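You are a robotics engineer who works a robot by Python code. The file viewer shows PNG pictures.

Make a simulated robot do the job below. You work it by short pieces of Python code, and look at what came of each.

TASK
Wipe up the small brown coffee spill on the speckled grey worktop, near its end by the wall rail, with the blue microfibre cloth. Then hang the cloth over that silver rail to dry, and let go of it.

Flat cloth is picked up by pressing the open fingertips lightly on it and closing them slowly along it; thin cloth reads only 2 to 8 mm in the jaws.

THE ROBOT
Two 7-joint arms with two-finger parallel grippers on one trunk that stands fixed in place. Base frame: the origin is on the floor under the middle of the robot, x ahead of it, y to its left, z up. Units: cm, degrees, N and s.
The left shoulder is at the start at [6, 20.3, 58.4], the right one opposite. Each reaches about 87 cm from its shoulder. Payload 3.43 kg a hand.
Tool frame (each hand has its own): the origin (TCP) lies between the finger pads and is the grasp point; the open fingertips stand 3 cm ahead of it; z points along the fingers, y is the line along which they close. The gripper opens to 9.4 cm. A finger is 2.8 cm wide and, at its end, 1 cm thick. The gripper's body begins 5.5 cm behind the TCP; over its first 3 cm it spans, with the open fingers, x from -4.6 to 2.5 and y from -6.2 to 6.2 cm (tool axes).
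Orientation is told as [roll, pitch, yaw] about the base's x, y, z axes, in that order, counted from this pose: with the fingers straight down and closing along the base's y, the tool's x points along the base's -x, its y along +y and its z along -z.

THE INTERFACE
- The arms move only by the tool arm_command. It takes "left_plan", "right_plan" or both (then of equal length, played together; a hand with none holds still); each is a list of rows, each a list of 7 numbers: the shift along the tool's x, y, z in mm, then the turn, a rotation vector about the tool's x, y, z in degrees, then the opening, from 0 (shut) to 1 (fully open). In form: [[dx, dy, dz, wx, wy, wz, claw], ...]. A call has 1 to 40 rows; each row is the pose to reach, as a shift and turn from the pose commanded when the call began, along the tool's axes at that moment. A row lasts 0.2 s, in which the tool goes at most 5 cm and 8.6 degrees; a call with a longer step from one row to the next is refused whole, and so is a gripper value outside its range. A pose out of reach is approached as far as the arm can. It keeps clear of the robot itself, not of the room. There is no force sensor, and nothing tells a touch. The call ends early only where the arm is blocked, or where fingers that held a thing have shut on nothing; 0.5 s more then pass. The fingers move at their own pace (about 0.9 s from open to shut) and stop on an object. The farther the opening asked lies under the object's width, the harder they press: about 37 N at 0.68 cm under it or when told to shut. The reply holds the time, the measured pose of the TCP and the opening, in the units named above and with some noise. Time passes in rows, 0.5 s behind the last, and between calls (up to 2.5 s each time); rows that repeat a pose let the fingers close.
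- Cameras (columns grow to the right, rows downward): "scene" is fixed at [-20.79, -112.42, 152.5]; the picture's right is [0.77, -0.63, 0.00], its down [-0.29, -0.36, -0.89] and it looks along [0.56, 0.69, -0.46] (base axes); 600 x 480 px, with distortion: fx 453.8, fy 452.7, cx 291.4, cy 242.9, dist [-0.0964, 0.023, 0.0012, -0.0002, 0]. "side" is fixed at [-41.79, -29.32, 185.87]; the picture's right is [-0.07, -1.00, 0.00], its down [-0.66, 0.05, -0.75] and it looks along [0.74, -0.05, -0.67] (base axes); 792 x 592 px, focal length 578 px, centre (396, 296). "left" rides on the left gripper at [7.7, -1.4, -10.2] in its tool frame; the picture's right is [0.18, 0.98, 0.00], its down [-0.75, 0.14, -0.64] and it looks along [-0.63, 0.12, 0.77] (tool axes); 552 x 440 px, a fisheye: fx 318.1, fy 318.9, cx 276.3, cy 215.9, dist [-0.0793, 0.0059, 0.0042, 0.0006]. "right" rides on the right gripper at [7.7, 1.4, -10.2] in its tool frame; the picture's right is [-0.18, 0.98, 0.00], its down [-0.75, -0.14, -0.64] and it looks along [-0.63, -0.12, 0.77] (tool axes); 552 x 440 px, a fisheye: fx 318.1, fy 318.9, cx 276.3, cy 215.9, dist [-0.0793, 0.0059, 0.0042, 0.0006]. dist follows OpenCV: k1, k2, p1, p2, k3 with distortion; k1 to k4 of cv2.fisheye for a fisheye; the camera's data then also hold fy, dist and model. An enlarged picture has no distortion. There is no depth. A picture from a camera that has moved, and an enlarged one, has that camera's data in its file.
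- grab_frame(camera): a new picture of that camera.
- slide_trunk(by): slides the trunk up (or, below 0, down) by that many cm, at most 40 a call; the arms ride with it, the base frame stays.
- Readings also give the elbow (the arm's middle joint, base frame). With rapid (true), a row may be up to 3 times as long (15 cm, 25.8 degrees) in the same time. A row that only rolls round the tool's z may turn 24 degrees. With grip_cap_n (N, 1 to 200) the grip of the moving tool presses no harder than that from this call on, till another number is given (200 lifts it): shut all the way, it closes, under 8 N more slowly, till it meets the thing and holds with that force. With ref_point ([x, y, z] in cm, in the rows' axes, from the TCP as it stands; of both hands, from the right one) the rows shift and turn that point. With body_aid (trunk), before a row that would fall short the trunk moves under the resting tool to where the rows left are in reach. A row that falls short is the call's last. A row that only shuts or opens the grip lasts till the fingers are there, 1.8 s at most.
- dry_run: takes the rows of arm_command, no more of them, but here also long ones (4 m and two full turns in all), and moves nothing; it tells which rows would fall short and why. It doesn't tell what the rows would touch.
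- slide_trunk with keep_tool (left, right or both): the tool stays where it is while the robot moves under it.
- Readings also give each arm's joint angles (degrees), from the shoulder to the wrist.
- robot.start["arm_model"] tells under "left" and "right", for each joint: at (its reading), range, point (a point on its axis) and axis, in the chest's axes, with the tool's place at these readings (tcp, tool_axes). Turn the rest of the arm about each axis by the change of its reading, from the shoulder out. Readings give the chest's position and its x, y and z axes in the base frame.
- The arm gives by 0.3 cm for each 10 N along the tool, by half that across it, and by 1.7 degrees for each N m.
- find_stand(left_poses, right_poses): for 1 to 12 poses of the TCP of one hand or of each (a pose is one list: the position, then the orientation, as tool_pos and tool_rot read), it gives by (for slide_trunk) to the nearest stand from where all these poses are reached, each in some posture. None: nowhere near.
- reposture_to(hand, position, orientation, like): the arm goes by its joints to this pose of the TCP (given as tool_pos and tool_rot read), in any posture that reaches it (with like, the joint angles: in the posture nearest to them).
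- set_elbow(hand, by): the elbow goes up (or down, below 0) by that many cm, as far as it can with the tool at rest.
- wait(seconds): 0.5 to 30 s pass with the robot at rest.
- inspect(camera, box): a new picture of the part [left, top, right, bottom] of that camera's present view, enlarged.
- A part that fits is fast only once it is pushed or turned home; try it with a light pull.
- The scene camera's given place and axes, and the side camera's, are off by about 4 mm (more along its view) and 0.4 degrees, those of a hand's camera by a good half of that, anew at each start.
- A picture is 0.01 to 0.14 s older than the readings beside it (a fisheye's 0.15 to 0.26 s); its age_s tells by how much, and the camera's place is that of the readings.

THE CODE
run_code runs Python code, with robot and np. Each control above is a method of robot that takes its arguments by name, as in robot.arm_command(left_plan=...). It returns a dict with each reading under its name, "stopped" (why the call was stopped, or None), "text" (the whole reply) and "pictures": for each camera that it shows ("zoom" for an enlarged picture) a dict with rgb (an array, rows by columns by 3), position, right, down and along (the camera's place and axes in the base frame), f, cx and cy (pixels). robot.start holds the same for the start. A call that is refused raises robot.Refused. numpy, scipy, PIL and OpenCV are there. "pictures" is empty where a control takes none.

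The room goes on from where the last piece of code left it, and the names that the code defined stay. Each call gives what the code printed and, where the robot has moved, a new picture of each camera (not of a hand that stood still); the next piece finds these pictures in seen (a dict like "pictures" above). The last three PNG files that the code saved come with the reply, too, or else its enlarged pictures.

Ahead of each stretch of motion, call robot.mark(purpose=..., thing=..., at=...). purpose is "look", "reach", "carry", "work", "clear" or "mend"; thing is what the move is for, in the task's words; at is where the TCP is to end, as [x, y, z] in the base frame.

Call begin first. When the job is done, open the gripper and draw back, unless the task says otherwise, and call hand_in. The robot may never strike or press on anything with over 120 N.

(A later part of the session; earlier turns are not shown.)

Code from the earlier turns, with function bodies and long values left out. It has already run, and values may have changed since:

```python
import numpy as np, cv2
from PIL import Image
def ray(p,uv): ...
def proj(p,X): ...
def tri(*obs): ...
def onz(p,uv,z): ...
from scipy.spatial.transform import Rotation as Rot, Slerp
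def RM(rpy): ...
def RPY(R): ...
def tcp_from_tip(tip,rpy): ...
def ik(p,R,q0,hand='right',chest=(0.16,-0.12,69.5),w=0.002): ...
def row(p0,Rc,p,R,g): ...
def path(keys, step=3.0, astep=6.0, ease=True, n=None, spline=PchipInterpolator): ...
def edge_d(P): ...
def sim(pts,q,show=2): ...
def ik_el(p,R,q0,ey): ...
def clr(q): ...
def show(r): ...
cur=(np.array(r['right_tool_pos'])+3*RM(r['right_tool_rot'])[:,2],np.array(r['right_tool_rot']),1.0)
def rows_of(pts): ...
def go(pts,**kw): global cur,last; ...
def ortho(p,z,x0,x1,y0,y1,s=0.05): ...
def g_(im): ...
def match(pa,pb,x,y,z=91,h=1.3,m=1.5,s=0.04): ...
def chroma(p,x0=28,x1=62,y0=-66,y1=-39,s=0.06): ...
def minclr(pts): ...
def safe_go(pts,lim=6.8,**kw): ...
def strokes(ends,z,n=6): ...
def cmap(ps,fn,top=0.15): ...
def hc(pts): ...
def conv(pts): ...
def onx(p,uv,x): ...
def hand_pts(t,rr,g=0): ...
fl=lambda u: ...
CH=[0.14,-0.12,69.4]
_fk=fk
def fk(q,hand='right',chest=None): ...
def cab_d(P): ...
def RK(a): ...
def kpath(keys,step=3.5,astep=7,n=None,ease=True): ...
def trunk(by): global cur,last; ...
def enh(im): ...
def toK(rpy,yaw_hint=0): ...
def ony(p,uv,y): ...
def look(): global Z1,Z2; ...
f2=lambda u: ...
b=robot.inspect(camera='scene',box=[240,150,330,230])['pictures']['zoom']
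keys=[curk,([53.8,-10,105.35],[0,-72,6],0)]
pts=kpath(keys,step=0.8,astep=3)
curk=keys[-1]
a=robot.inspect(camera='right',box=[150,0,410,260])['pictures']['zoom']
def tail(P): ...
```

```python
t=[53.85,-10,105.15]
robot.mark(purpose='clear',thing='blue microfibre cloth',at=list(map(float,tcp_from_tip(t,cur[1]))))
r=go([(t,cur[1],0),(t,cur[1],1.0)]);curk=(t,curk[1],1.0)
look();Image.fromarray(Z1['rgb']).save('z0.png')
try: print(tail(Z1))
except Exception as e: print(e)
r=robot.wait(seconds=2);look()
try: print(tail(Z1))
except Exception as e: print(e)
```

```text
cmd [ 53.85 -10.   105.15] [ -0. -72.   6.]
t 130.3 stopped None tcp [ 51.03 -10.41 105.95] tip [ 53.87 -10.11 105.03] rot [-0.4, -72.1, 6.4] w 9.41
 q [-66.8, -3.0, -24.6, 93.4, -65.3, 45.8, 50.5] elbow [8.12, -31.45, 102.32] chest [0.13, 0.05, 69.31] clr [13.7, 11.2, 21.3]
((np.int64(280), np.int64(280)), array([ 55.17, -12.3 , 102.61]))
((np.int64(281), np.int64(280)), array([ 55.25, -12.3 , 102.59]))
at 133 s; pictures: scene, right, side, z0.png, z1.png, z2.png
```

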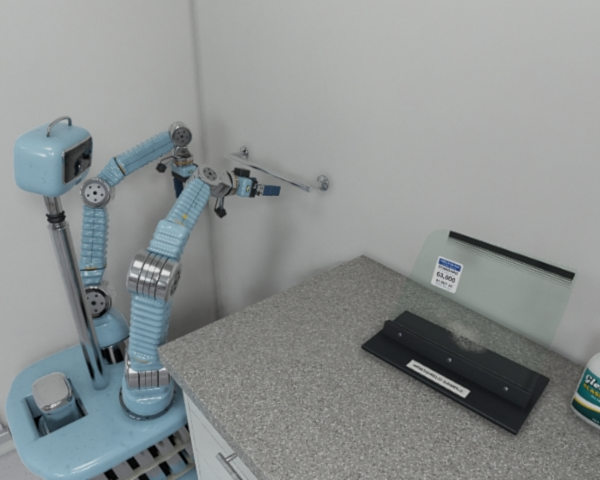

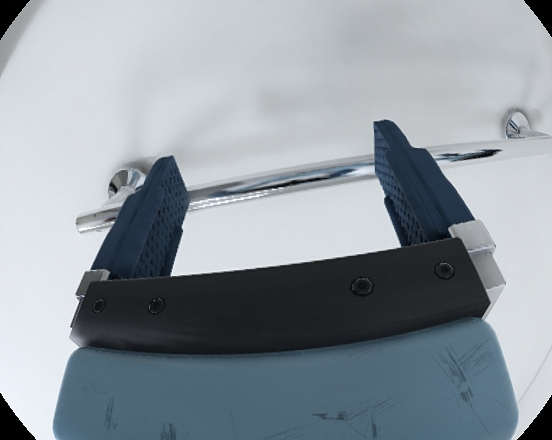

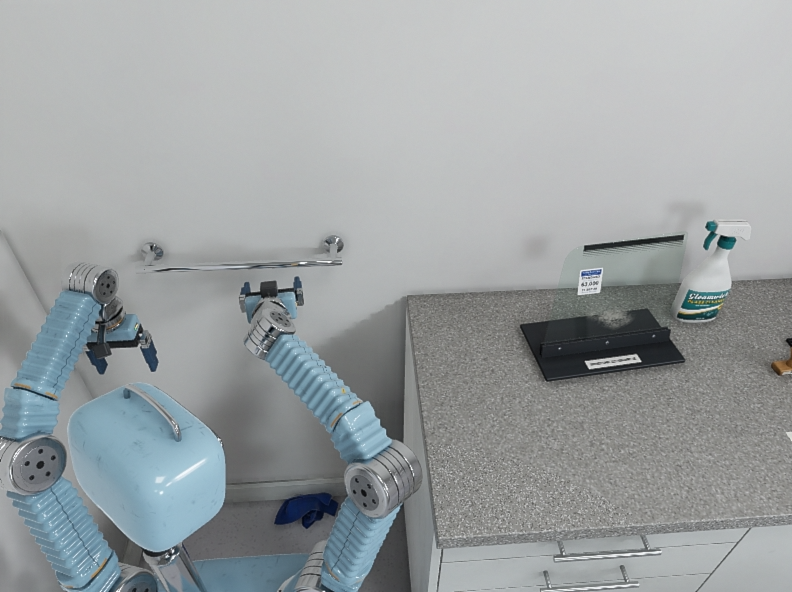

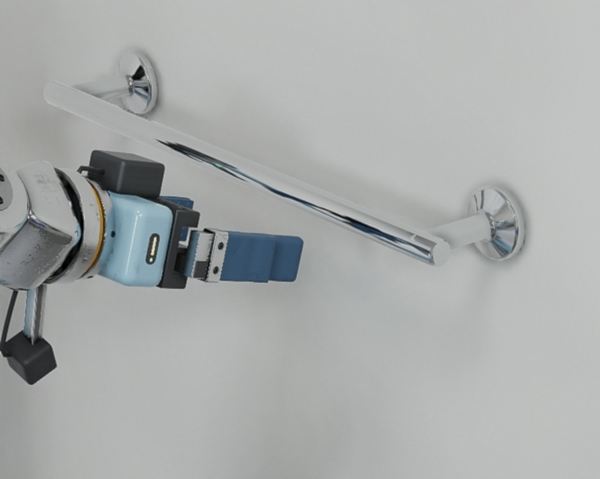

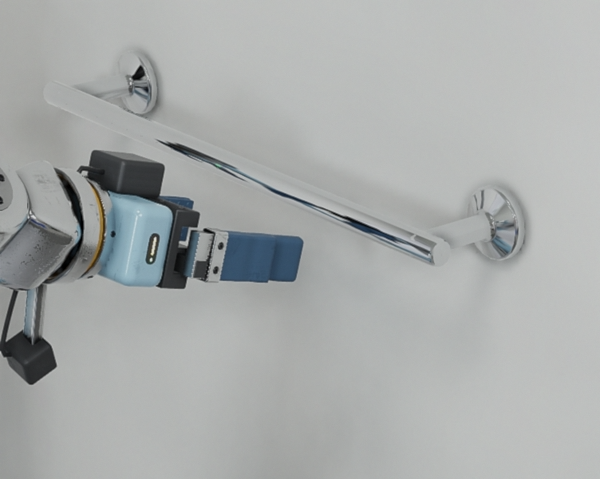

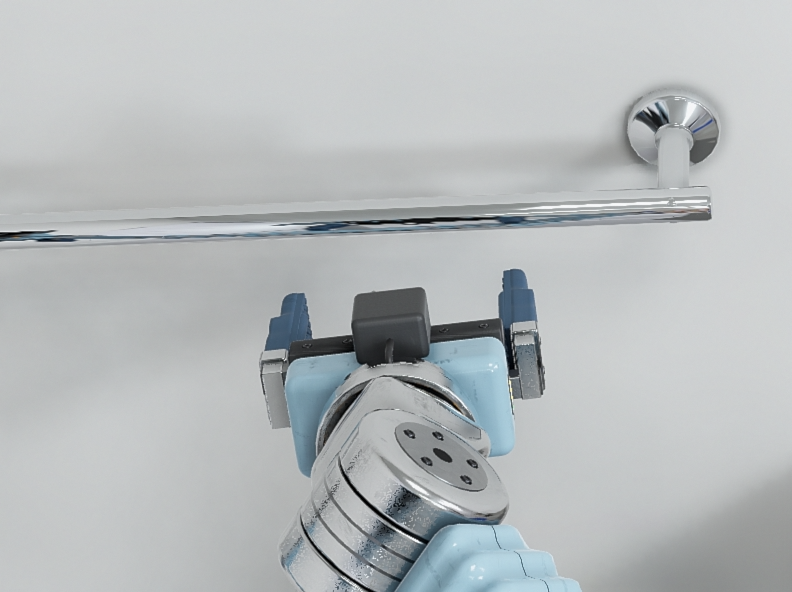

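```python
E1=robot.inspect(camera='side',box=[240,460,372,559])['pictures']['zoom']
E2=robot.inspect(camera='left',box=[142,20,236,95])['pictures']['zoom']
Image.fromarray(enh(E1['rgb'])[140:440,160:640]).resize((1200,750),Image.BICUBIC).save('k2.png')
Image.fromarray(enh(E2['rgb'][::-1,::-1])).resize((1104,1104),Image.BICUBIC).save('k3.png')
```

```text
at 133 s; pictures: k2.png, k3.png
```

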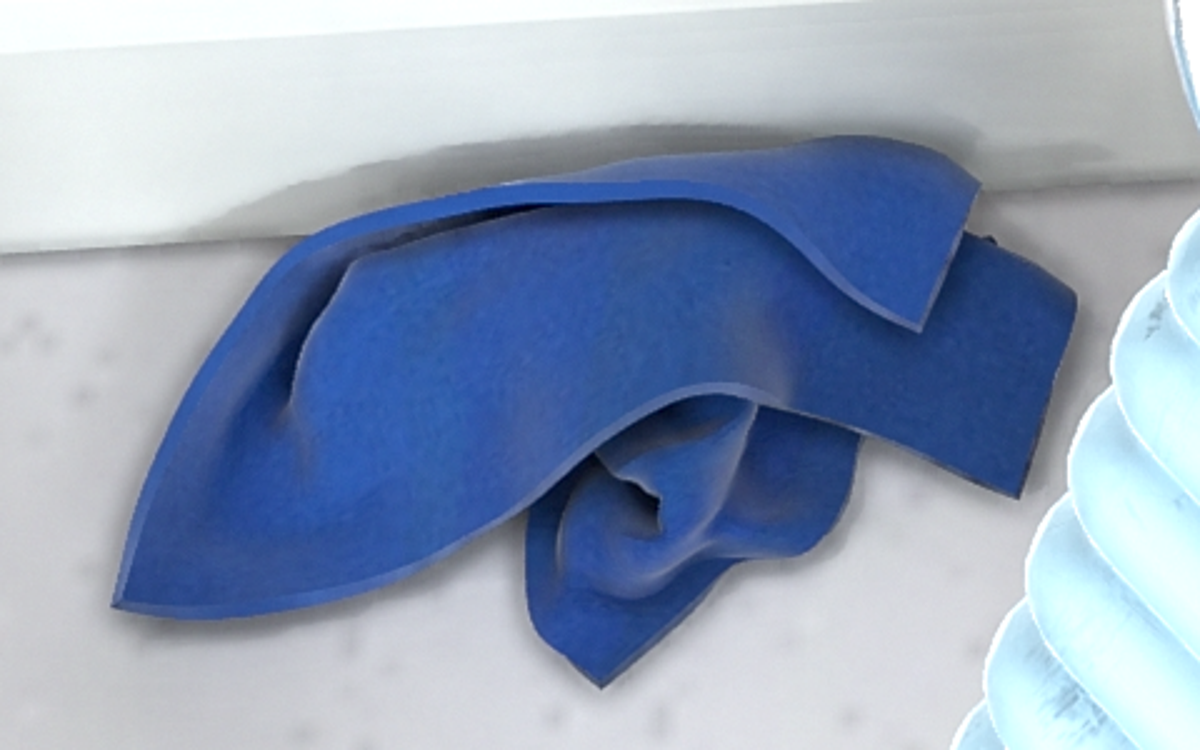

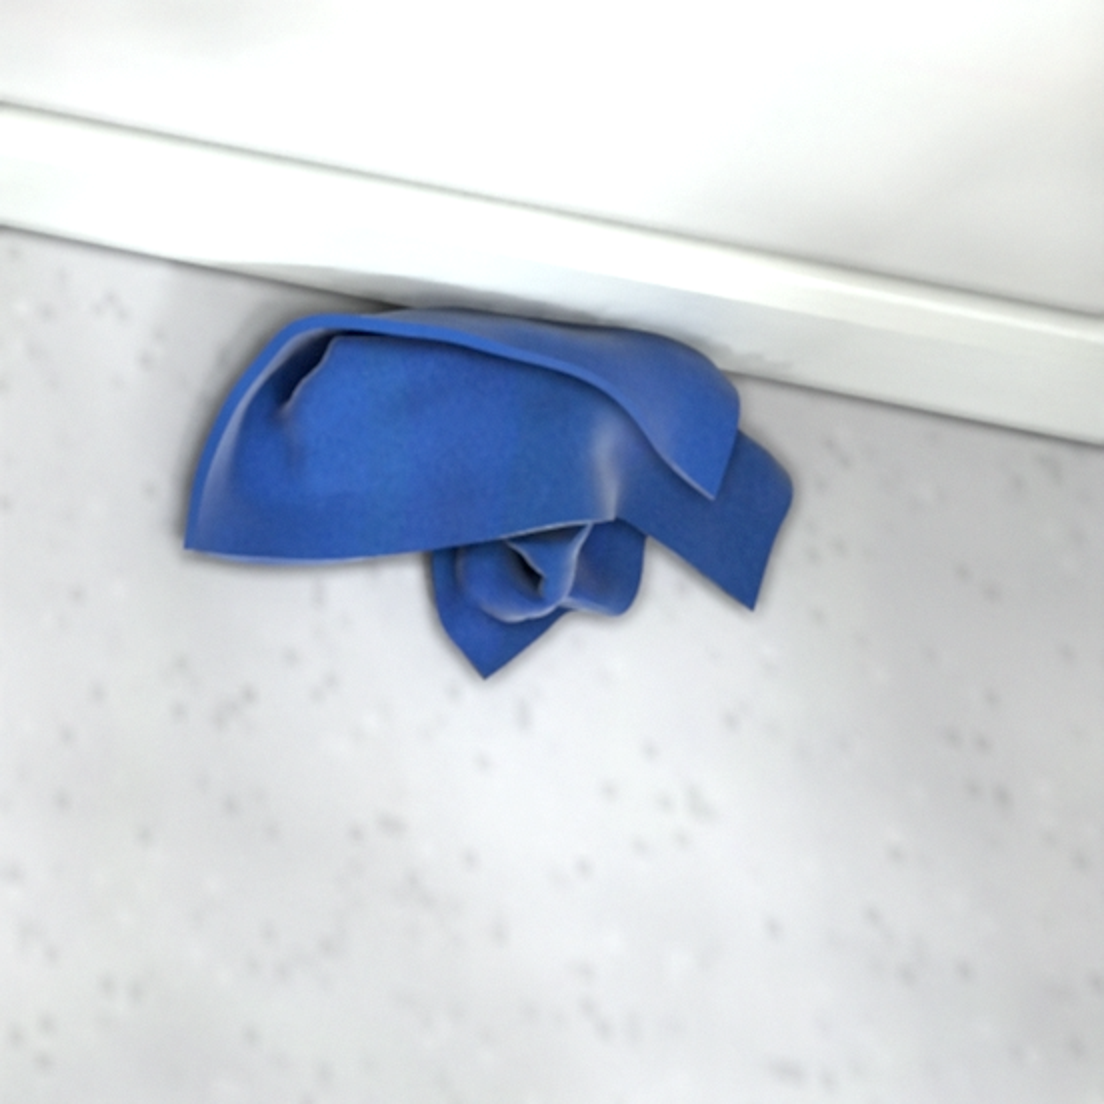

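```python
e1=lambda u:(160+(u[0]+.5)/2.5-.5,140+(u[1]+.5)/2.5-.5)
e2=lambda u:(551-((u[0]+.5)/2-.5),551-((u[1]+.5)/2-.5))
for n,a_,b_ in [('P',(113,606),(185,549)),('Q',(1020,498),(754,610)),('R',(921,330),(714,498)),('C',(602,687),(486,680)),('Qfold',(1076,297),(793,487)),('arch',(730,387),(590,522)),('bump',(352,262),(335,338)),('ridge',(310,238),(310,320))]:
    print(n,tri((E1,e1(a_)),(E2,e2(b_))),'on .4:',onz(E1,e1(a_),.4),onz(E2,e2(b_),.4))
print('skirt',onz(E1,e1((50,250)),0),onz(E1,e1((1150,182)),0),onz(E2,e2((50,238)),0),onz(E2,e2((900,405)),0))
def grid(p,z,x0=46,x1=66,y0=-24,y1=12,s=0.03):
    im=enh(ortho(p,z,x0,x1,y0,y1,s)).copy()
    for x in range(x0,x1,2):
        yy=int((x1-x)/s);cv2.line(im,(0,yy),(12,yy),(255,0,0));cv2.putText(im,str(x),(14,yy+4),0,.45,(255,0,0))
        for y in range(y0,y1,2): cv2.circle(im,(int((y1-y)/s),yy),1,(255,60,0),-1)
    for y in range(y0,y1,2):
        xx=int((y1-y)/s);cv2.putText(im,str(y),(xx-10,16),0,.45,(255,0,0))
    return im
Image.fromarray(grid(E2,0.4)).save('g1.png');Image.fromarray(grid(E1,0.4)).save('g2.png')
```

```text
P (array([53.21,  3.8 ,  3.61]), [0.3, 0.3]) on .4: [54.64  4.58  0.4 ] [53.99  3.11  0.4 ]
Q (array([ 55.3 , -15.89,   1.7 ]), [0.28, 0.28]) on .4: [ 55.72 -15.63   0.4 ] [ 55.78 -16.52   0.4 ]
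R (array([ 57.86, -13.85,   4.66]), [0.26, 0.26]) on .4: [ 59.96 -13.34   0.4 ] [ 59.04 -15.41   0.4 ]
C (array([51.55, -6.75,  1.71]), [0.29, 0.29]) on .4: [51.96 -6.41  0.4 ] [51.97 -7.28  0.4 ]
Qfold (array([ 59.14, -17.15,   3.15]), [0.16, 0.16]) on .4: [ 60.51 -16.88   0.4 ] [ 59.92 -18.22   0.4 ]
arch (array([56.37, -9.6 ,  5.18]), [0.1, 0.1]) on .4: [58.88 -9.02  0.4 ] [ 57.47 -11.01   0.4 ]
bump (array([60.56, -1.02,  4.44]), [0.28, 0.28]) on .4: [62.59 -0.22  0.4 ] [61.81 -2.    0.4 ]
ridge (array([60.91, -0.08,  4.9 ]), [0.23, 0.23]) on .4: [63.26  0.79  0.4 ] [62.25 -1.08  0.4 ]
skirt [63.62  6.84  0.  ] [ 63.49 -18.57   0.  ] [63.41  8.63  0.  ] [ 63.45 -22.46   0.  ]
at 133 s; pictures: g1.png, g2.png
```

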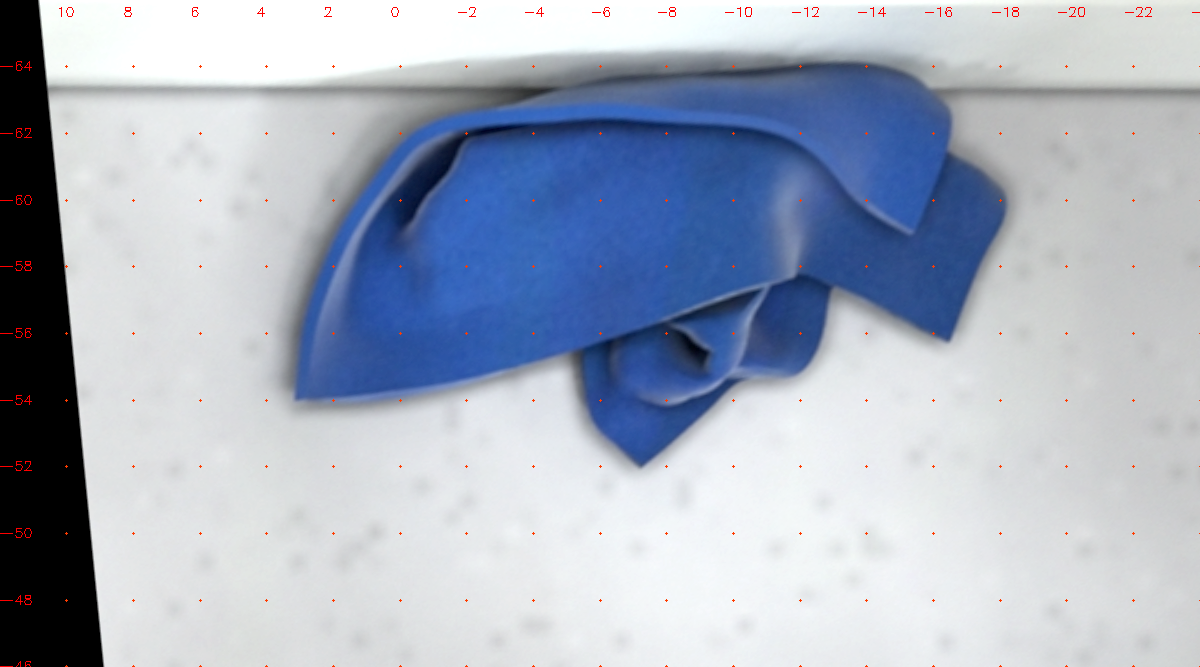

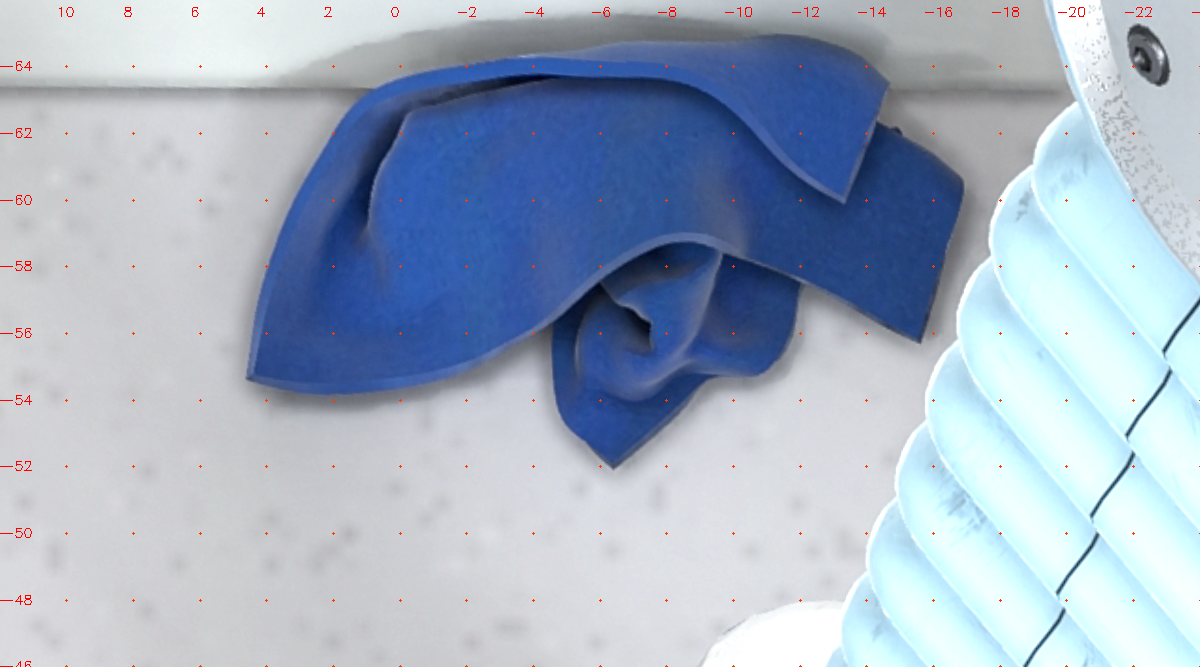

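```python
def fk(q,hand='right',chest=None): return _fk(q,hand,CH)
CH[:]=[0.13,0.0,69.35]
ST={'right':([53.85,-10,105.15],[0,-72,6],1.0)}
lp=np.array(r['left_tool_pos']);print(lp,r['left_tool_rot'],r['left_joint angles']);last=r
ST['left']=(list(lp+3*RM(r['left_tool_rot'])[:,2]),[0,0.1,-0.1],1.0)
def rows2(h,pts):
    t,a_,g=ST[h];Rc=RK(a_);p0=np.array(t,float)-3*Rc[:,2]
    return [row(p0,Rc,tcp_from_tip(t,rr),RM(rr),g) for t,rr,g in pts]
def plan2(L=None,R=None,n=None,**kw):
    K={h:[ST[h]]+k for h,k in (('left',L),('right',R)) if k}
    n=n or max(len(kpath(k,**kw)) for k in K.values())
    return {h:(kpath(k,n=n,**kw),k[-1]) for h,k in K.items()}
def sim2(P,every=3):
    out={}
    for h,(pts,_) in P.items():
        q=np.array(last[h+'_joint angles']);mc=99;me=0
        for i,(t,rr,g) in enumerate(pts):
            q,e=ik(tcp_from_tip(t,rr),RM(rr),q,hand=h);J=fk(q,h)[2];me=max(me,e)
            if h=='right': mc=min(mc,clr(q)[1])
            if every and (i%every==0 or i==len(pts)-1): print(h,i,np.round(t,1),q.round(0),round(e,2),'el',J[3].round(0),'wr',J[5].round(0))
        print(h,'rows',len(pts),'max err',round(me,2),'clr',mc,hc(pts));out[h]=mc
    return out
def show2(r):
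    print('t',r['clock'],'stopped',r['stopped'],'chest',r['chest position'])
    for h in ('left','right'):
        P=np.array(r[h+'_tool_pos']);R=RM(r[h+'_tool_rot'])
        print(h,'cmd',np.round(ST[h][0],2),'tip',(P+3*R[:,2]).round(2),'rot err',np.degrees(Rot.from_matrix(R@RK(ST[h][1]).T).as_rotvec()).round(1),'w',r[h+'_gripper_width'],'q',r[h+'_joint angles'],'el',r[h+'_elbow'])
def go2(P,dry=False,**kw):
    global last
    args={h+'_plan':rows2(h,p) for h,(p,_) in P.items()}
    d=robot.dry_run(**args)['text']
    if dry: print(d);return
    if 'every row' not in d: raise RuntimeError(d)
    r=robot.arm_command(**args,**kw);last=r
    for h,(_,k) in P.items(): ST[h]=k
    show2(r);return r
def trunk2(by):
    global last
    r=robot.slide_trunk(by=by);last=r;CH[2]+=by
    for h in ST: ST[h]=(list(np.array(ST[h][0],float)+[0,0,by]),ST[h][1],ST[h][2])
    show2(r);return r
def mark2(purpose,P,h='right'):
    t,a_,g=P[h][1];robot.mark(purpose=purpose,thing='blue microfibre cloth',at=list(map(float,np.array(t)-3*RK(a_)[:,2])))
P=plan2(L=[([47,15,74],[0,-6,-3],.9),([51,8,52],[0,-8,-6],.75),([54,3.5,32],[0,-7,-8],.65)],
        R=[([50.5,-11,97],[0,-50,4],.95),([50,-14,78],[0,-24,0],.85),([52,-16,55],[0,-11,-4],.7),([54.5,-17,32],[0,-7,-8],.55)],step=4.2)
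sim2(P);go2(P,dry=True)
```

```text
[42.48 20.34 96.64] [0.0, 0.1, -0.1] [-22.2, 11.2, 2.9, 63.2, -20.3, 113.0, 18.3]
left 0 [42.8 20.1 92.5] [-22.  11.   3.  67. -20. 110.  18.] 0.0 el [ 15.  28. 102.] wr [ 43.  20. 116.]
left 3 [44.9 17.8 83.8] [-20.   8.   2.  86. -20.  90.  21.] 0.0 el [ 14.  29. 102.] wr [ 43.  18. 107.]
left 6 [47.  15.1 74.2] [-19.  11.   1. 100. -22.  71.  24.] 0.0 el [ 16.  28. 102.] wr [45. 15. 98.]
left 9 [48.8 12.  64.7] [-19.  20.   0. 108. -26.  55.  29.] 0.0 el [ 20.  26. 100.] wr [46. 12. 88.]
left 12 [50.5  8.9 55.1] [-20.  32.  -2. 111. -31.  40.  35.] 0.0 el [26. 23. 98.] wr [47.  9. 78.]
left 15 [52.1  6.3 45.3] [-21.  46.  -6. 108. -35.  29.  40.] 0.0 el [32. 19. 93.] wr [49.  7. 69.]
left 18 [53.5  4.2 35.5] [-20.  62.  -8.  99. -37.  22.  43.] 0.0 el [36. 15. 85.] wr [51.  5. 59.]
left 20 [54.   3.5 32. ] [-20.  68.  -9.  95. -37.  20.  43.] 0.0 el [37. 14. 82.] wr [51.  4. 55.]
left rows 21 max err 0.0 clr 99 ('max x', np.float64(56.3), 'rail dist', np.float64(11.8))
right 0 [ 53.4 -10.1 104.5] [-67.  -3. -25.  93. -62.  48.  49.] 0.0 el [  8. -31. 102.] wr [ 31. -12. 113.]
right 3 [ 50.6 -10.9  97.6] [-67.  -2. -26.  93. -47.  61.  41.] 0.0 el [  8. -31. 102.] wr [ 32. -12. 112.]
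right 6 [ 50.1 -12.9  85.5] [-61.   3. -31.  99. -33.  61.  34.] 0.0 el [ 10. -29. 103.] wr [ 38. -13. 105.]
right 9 [ 50.2 -14.5  73.1] [-52.  11. -34. 108. -24.  52.  30.] 0.0 el [ 13. -26. 103.] wr [ 42. -14.  95.]
right 12 [ 51.4 -15.6  60.8] [-40.  24. -33. 113. -16.  39.  23.] 0.0 el [ 20. -22. 101.] wr [ 46. -15.  84.]
right 15 [ 52.6 -16.4  48.5] [-28.  40. -28. 112. -11.  25.  20.] 0.0 el [ 28. -19.  96.] wr [ 49. -16.  72.]
right 18 [ 54.  -16.9  36.3] [-18.  57. -23. 104.  -8.  16.  20.] 0.0 el [ 35. -18.  87.] wr [ 51. -17.  60.]
right 20 [ 54.5 -17.   32. ] [-15.  63. -22. 100.  -8.  14.  20.] 0.0 el [ 37. -18.  84.] wr [ 52. -17.  55.]
right rows 21 max err 0.0 clr 11.4 ('max x', np.float64(56.8), 'rail dist', np.float64(2.9))
every row is in reach
at 133 s; pictures: scene, side
```

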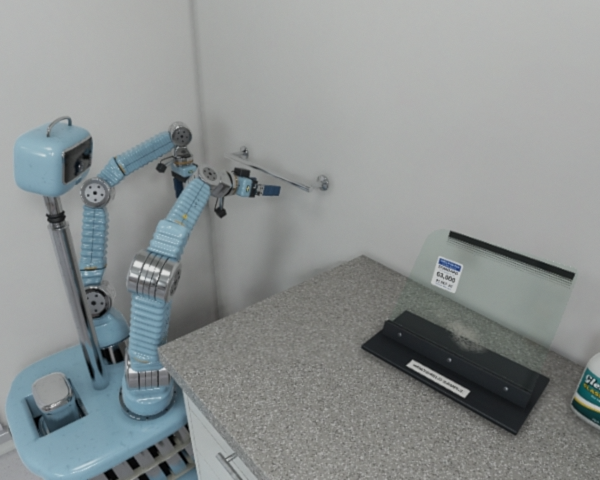

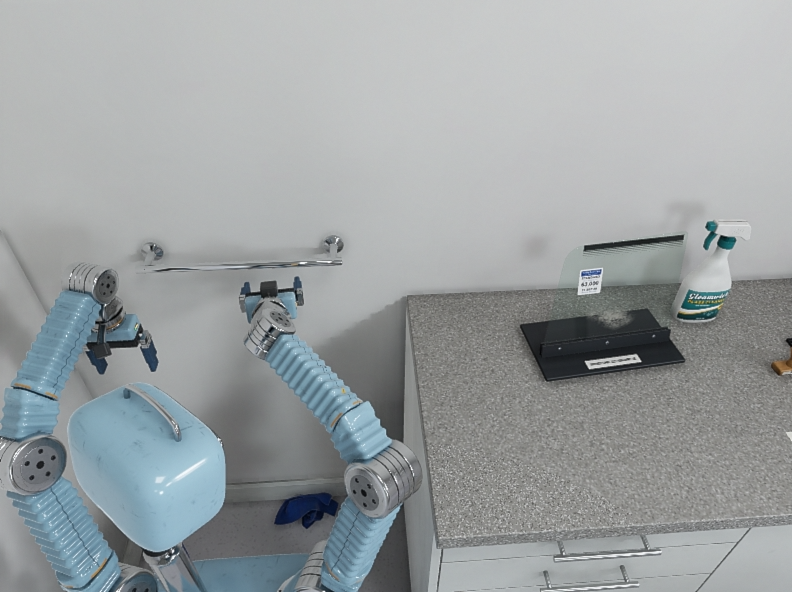

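```python
robot.mark(purpose='mend',thing='blue microfibre cloth',at=[54.1,-17,11])
r=go2(P)
assert r['stopped'] is None and r['right_elbow'][1]>-28
r=trunk2(-24)
NL=robot.inspect(camera='left',box=[90,10,410,265])['pictures']['zoom']
NR=robot.inspect(camera='right',box=[170,10,490,265])['pictures']['zoom']
def sv(p,fn,g=1.3,k=2): Image.fromarray(np.clip(p['rgb'][::-1,::-1]*g,0,255).astype(np.uint8)).resize((p['rgb'].shape[1]*k,p['rgb'].shape[0]*k),Image.BICUBIC).save(fn)
sv(NL,'nl.png');sv(NR,'nr.png')
```

```text
t 138.8 stopped None chest [0.26, -0.01, 69.46]
left cmd [54.   3.5 32. ] tip [54.08  3.53 32.14] rot err [0.1 0.1 0.1] w 6.09 q [-20.4, 66.8, -9.2, 95.4, -36.6, 20.4, 42.5] el [36.93, 13.42, 82.78]
right cmd [ 54.5 -17.   32. ] tip [ 54.83 -16.93  31.88] rot err [-0.  -0.2  0.2] w 5.08 q [-16.6, 63.2, -23.6, 100.2, -3.2, 13.4, 16.1] el [37.19, -17.37, 83.97]
t 142.2 stopped None chest [0.13, 0.03, 45.5]
left cmd [54.   3.5  8. ] tip [54.   3.6  8.3] rot err [0.1 0.1 0.1] w 6.09 q [-19.5, 66.7, -8.2, 95.3, -38.8, 20.9, 44.0] el [37.08, 13.89, 59.1]
right cmd [ 54.5 -17.    8. ] tip [ 54.78 -16.92   8.  ] rot err [-0.  -0.2  0.2] w 5.08 q [-16.8, 63.4, -23.9, 100.0, -2.0, 13.4, 15.1] el [37.38, -17.16, 59.76]
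at 142 s; pictures: scene, right, left, side, nl.png, nr.png
```

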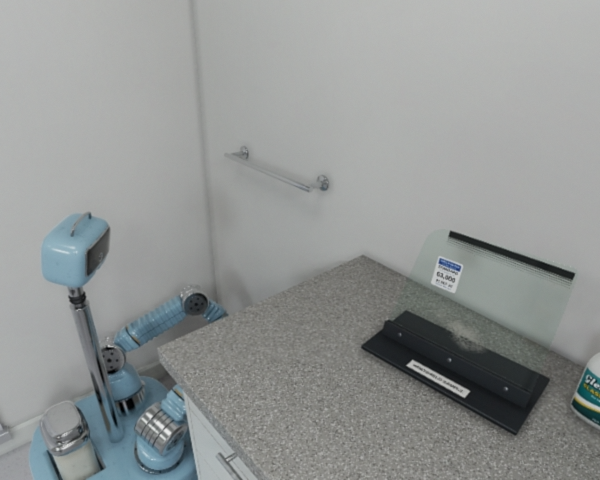

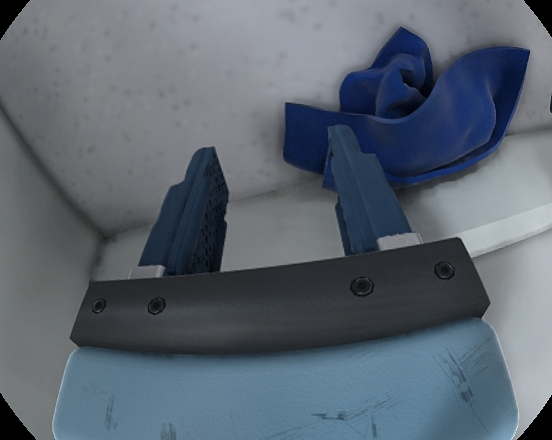

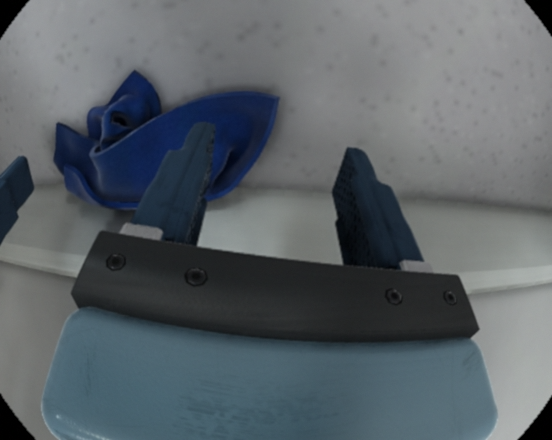

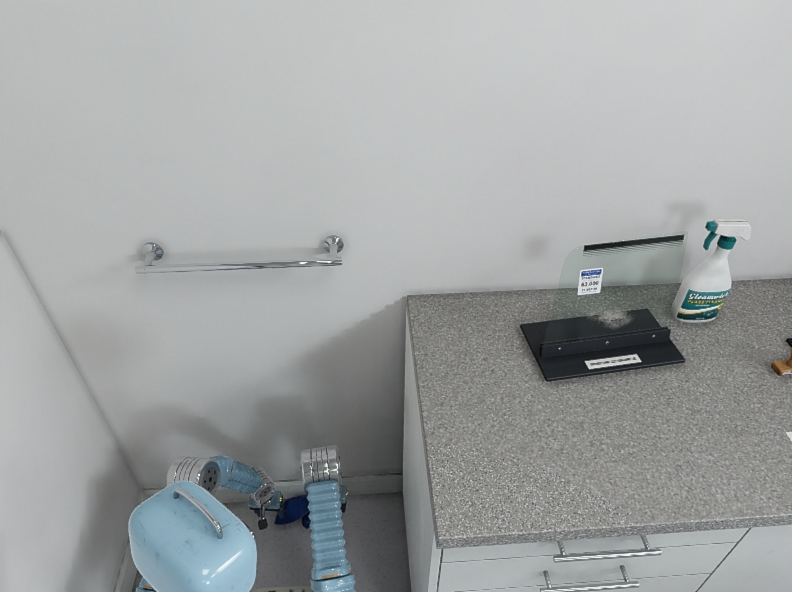

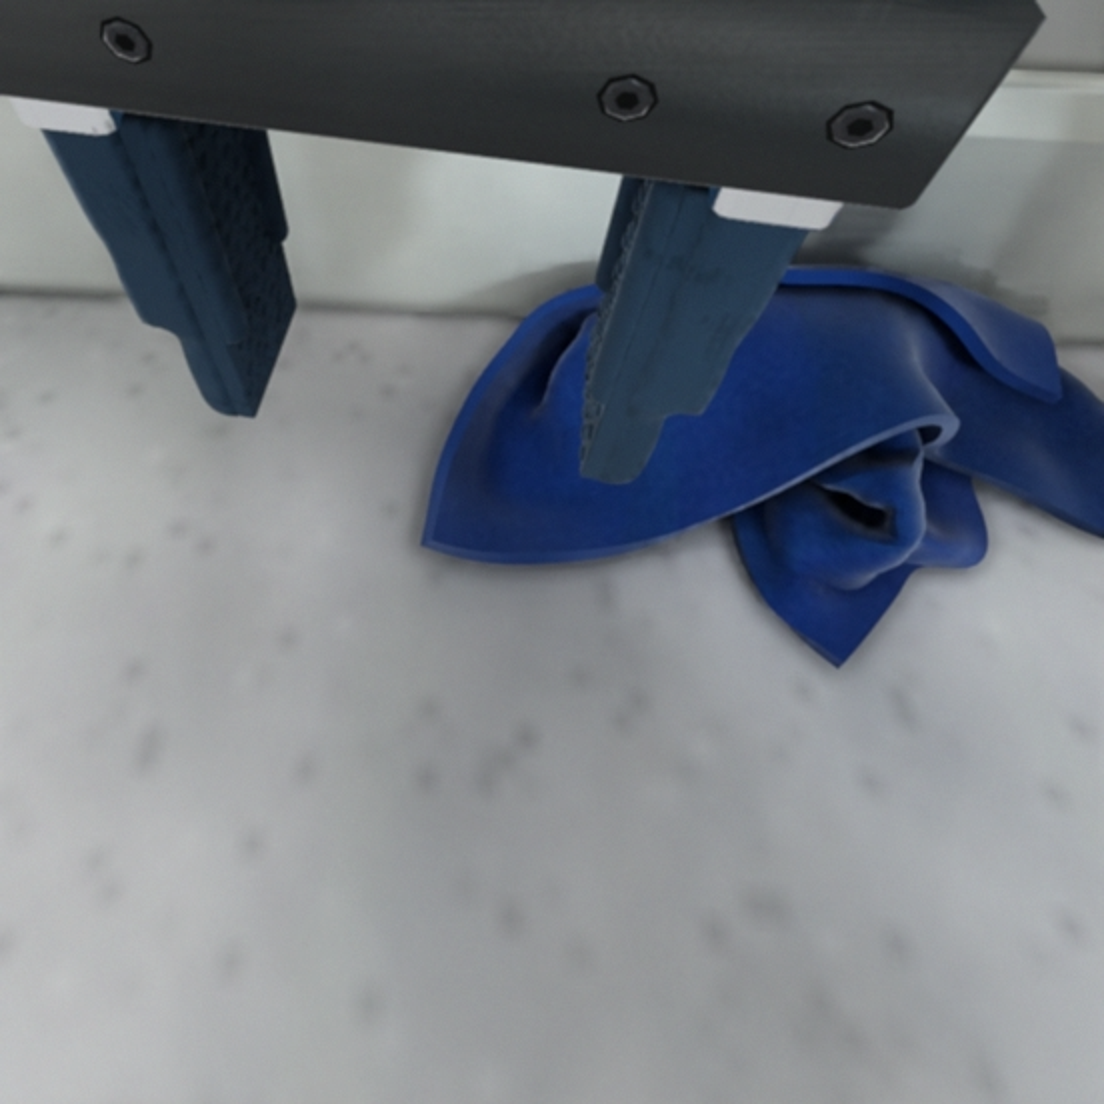

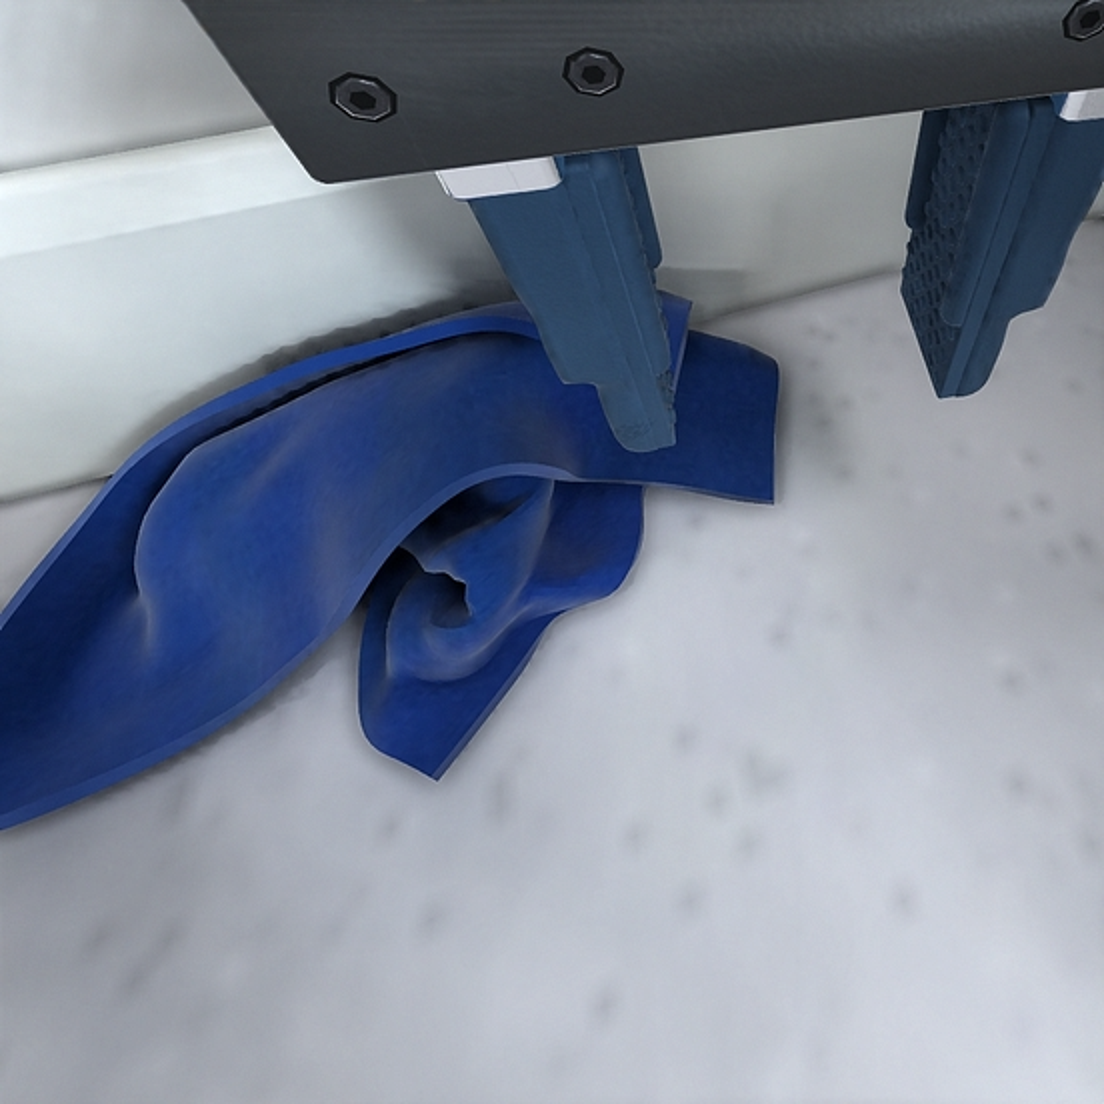

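```python
HL,HR=seen['left'],seen['right']
print('P',tri((NL,e2((421,545))),(HR,(529.5,49.5))))
print('Q',tri((HL,(56,122))  ,(NR,e2((774,503)))))
print('C',tri((NL,e2((839,667))),(NR,e2((438,781)))))
print('R',tri((NL,e2((1057,402))),(E1,e1((921,330))),(E2,e2((714,498)))))
print('Qfold',tri((HL,(54,163)),(NR,e2((778,364)))))
print('edge/C cross',tri((NL,e2((972,478))),(NR,e2((643,487)))))
print('arch',tri((NL,e2((940,420))),(NR,e2((540,467)))))
print('dimple',tri((NL,e2((540,410))),(NR,e2((140,598)))))
print('near edge low',[onz(NL,e2(u),.6) for u in [(500,561),(560,560),(620,549),(680,533)]])
print('Q near edge',[onz(NR,e2(u),.4) for u in [(774,503),(720,496),(680,490),(643,487)]])
print('skirt',onz(NL,e2((50,295)),0),onz(NL,e2((450,316)),0),onz(NR,e2((850,283)),0),onz(NR,e2((40,492)),0))
```

```text
P (array([53.5 ,  3.69,  1.97]), [0.05, 0.05])
Q (array([ 55.56, -16.26,   0.14]), [0.04, 0.04])
C (array([ 5.184e+01, -7.010e+00, -1.000e-02]), [0.09, 0.09])
R (array([ 58.17, -13.94,   3.56]), [0.26, 0.32, 0.45])
Qfold (array([ 59.63, -17.72,   1.02]), [0.01, 0.01])
edge/C cross (array([ 57.27, -12.7 ,   0.32]), [0.08, 0.08])
arch (array([ 57.21, -10.41,   3.09]), [0.16, 0.16])
dimple (array([58.28,  0.26,  0.97]), [0.21, 0.21])
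near edge low [array([53.88,  1.56,  0.6 ]), array([ 5.4e+01, -5.0e-02,  6.0e-01]), array([54.4 , -1.72,  0.6 ]), array([54.96, -3.46,  0.6 ])]
Q near edge [array([ 55.39, -16.23,   0.4 ]), array([ 56.11, -14.81,   0.4 ]), array([ 56.68, -13.74,   0.4 ]), array([ 57.13, -12.72,   0.4 ])]
skirt [63.18 17.91  0.  ] [63.12  3.13  0.  ] [ 63.12 -21.7    0.  ] [63.27  4.87  0.  ]
at 142 s; pictures: none, as the robot has not moved
```

```python
P=plan2(L=[([55.2,2.3,3.5],[0,-6,-8],.56),([55.3,2.2,0.15],[0,-5,-8],.56)],
        R=[([55.8,-18.1,3.5],[0,-3,-8],.5),([56.5,-18.1,0.15],[0,-2,-8],.5)],step=1.3)
sim2(P,0);mark2('mend',P)
r=go2(P)
def hands():
    global NL,NR
    NL=robot.inspect(camera='left',box=[90,10,410,265])['pictures']['zoom']
    NR=robot.inspect(camera='right',box=[170,10,490,265])['pictures']['zoom']
    Image.fromarray(np.clip(np.hstack([NL['rgb'][::-1,::-1],NR['rgb'][::-1,::-1]])*1.3,0,255).astype(np.uint8)).resize((1656,828),Image.BICUBIC).save('n.png')
hands()
```

```text
left rows 9 max err 0.0 clr 99 ('max x', np.float64(57.9), 'rail dist', np.float64(84.3))
right rows 9 max err 0.0 clr 19.2 ('max x', np.float64(59.5), 'rail dist', np.float64(84.2))
t 144.5 stopped None chest [0.12, 0.03, 45.51]
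left cmd [55.3   2.2   0.15] tip [55.47  2.3   0.41] rot err [-0.2 -0.1  0.2] w 5.23 q [-15.5, 80.0, -6.3, 81.2, -37.6, 22.9, 40.9] el [39.35, 13.06, 50.88]
right cmd [ 56.5  -18.1    0.15] tip [ 56.81 -17.95   0.24] rot err [ 0.3 -0.5  0.2] w 4.78 q [-7.8, 75.5, -20.0, 83.0, -2.1, 20.8, 12.2] el [40.05, -18.7, 51.67]
at 144 s; pictures: scene, right, left, side, n.png
```

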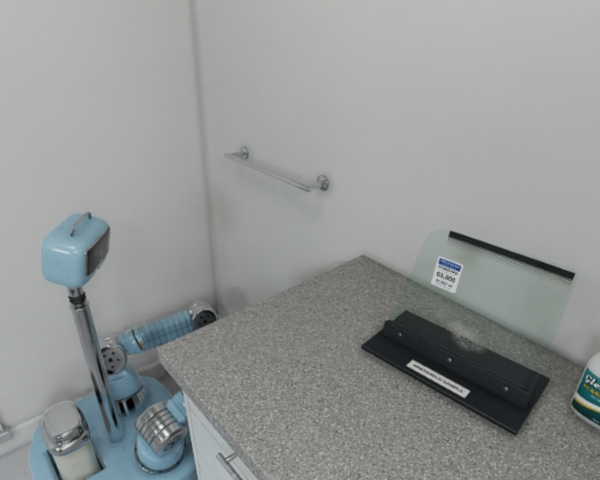

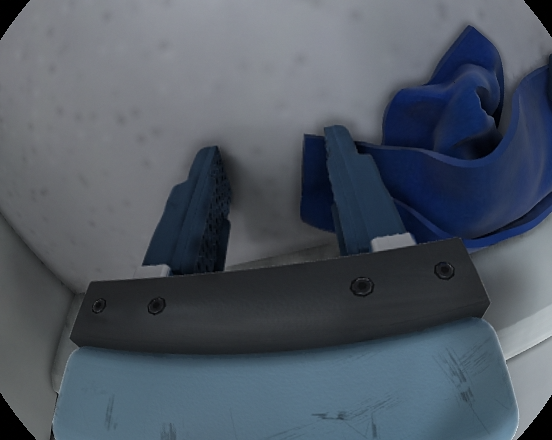

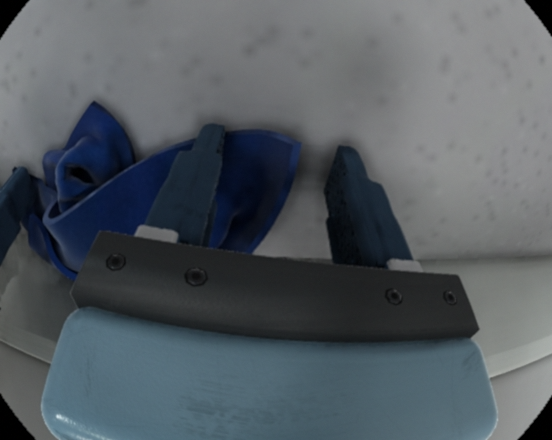

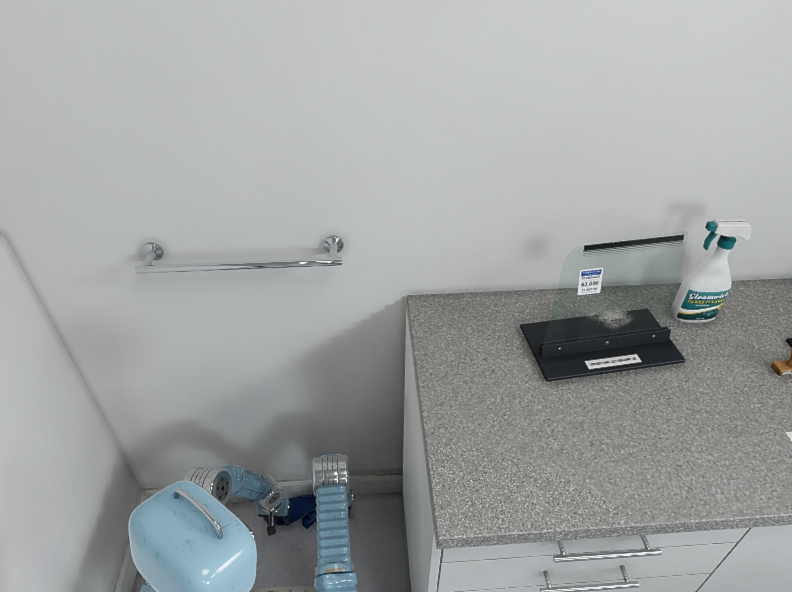

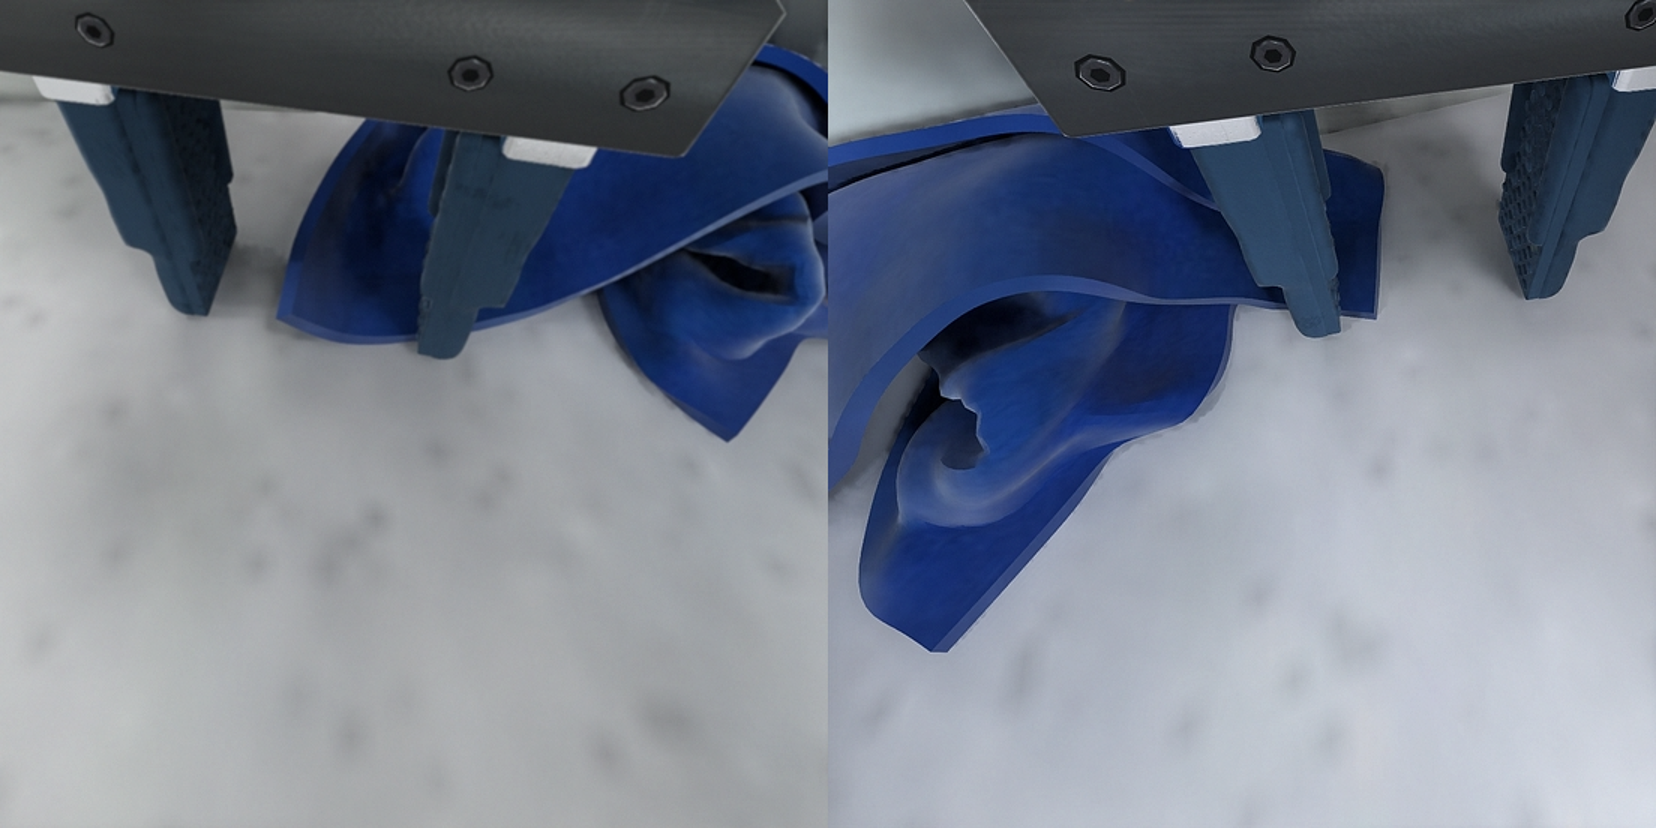

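```python
P=plan2(L=[([55.3,1.8,0.15],[0,-5,-8],0)],
        R=[([56.2,-18.1,0.0],[0,-2,-8],.5),([50.3,-17.8,0.0],[0,-2,-8],.5)],n=10,ease=False)
for h in P: P[h][0].append(P[h][0][-1])
mark2('mend',P)
r=go2(P);hands()
```

```text
t 146.9 stopped None chest [0.1, 0.04, 45.5]
left cmd [55.3   1.8   0.15] tip [55.44  1.87  0.39] rot err [-0.2 -0.1  0.2] w 0.63 q [-15.8, 80.2, -6.2, 81.0, -37.4, 23.0, 41.0] el [39.2, 12.6, 50.65]
right cmd [ 50.3 -17.8   0. ] tip [ 50.91 -17.53   0.25] rot err [ 0.5 -1.  -0.1] w 4.8 q [-10.2, 71.9, -20.8, 98.1, -1.9, 9.2, 13.3] el [39.61, -18.38, 53.91]
at 147 s; pictures: scene, right, left, side, n.png
```

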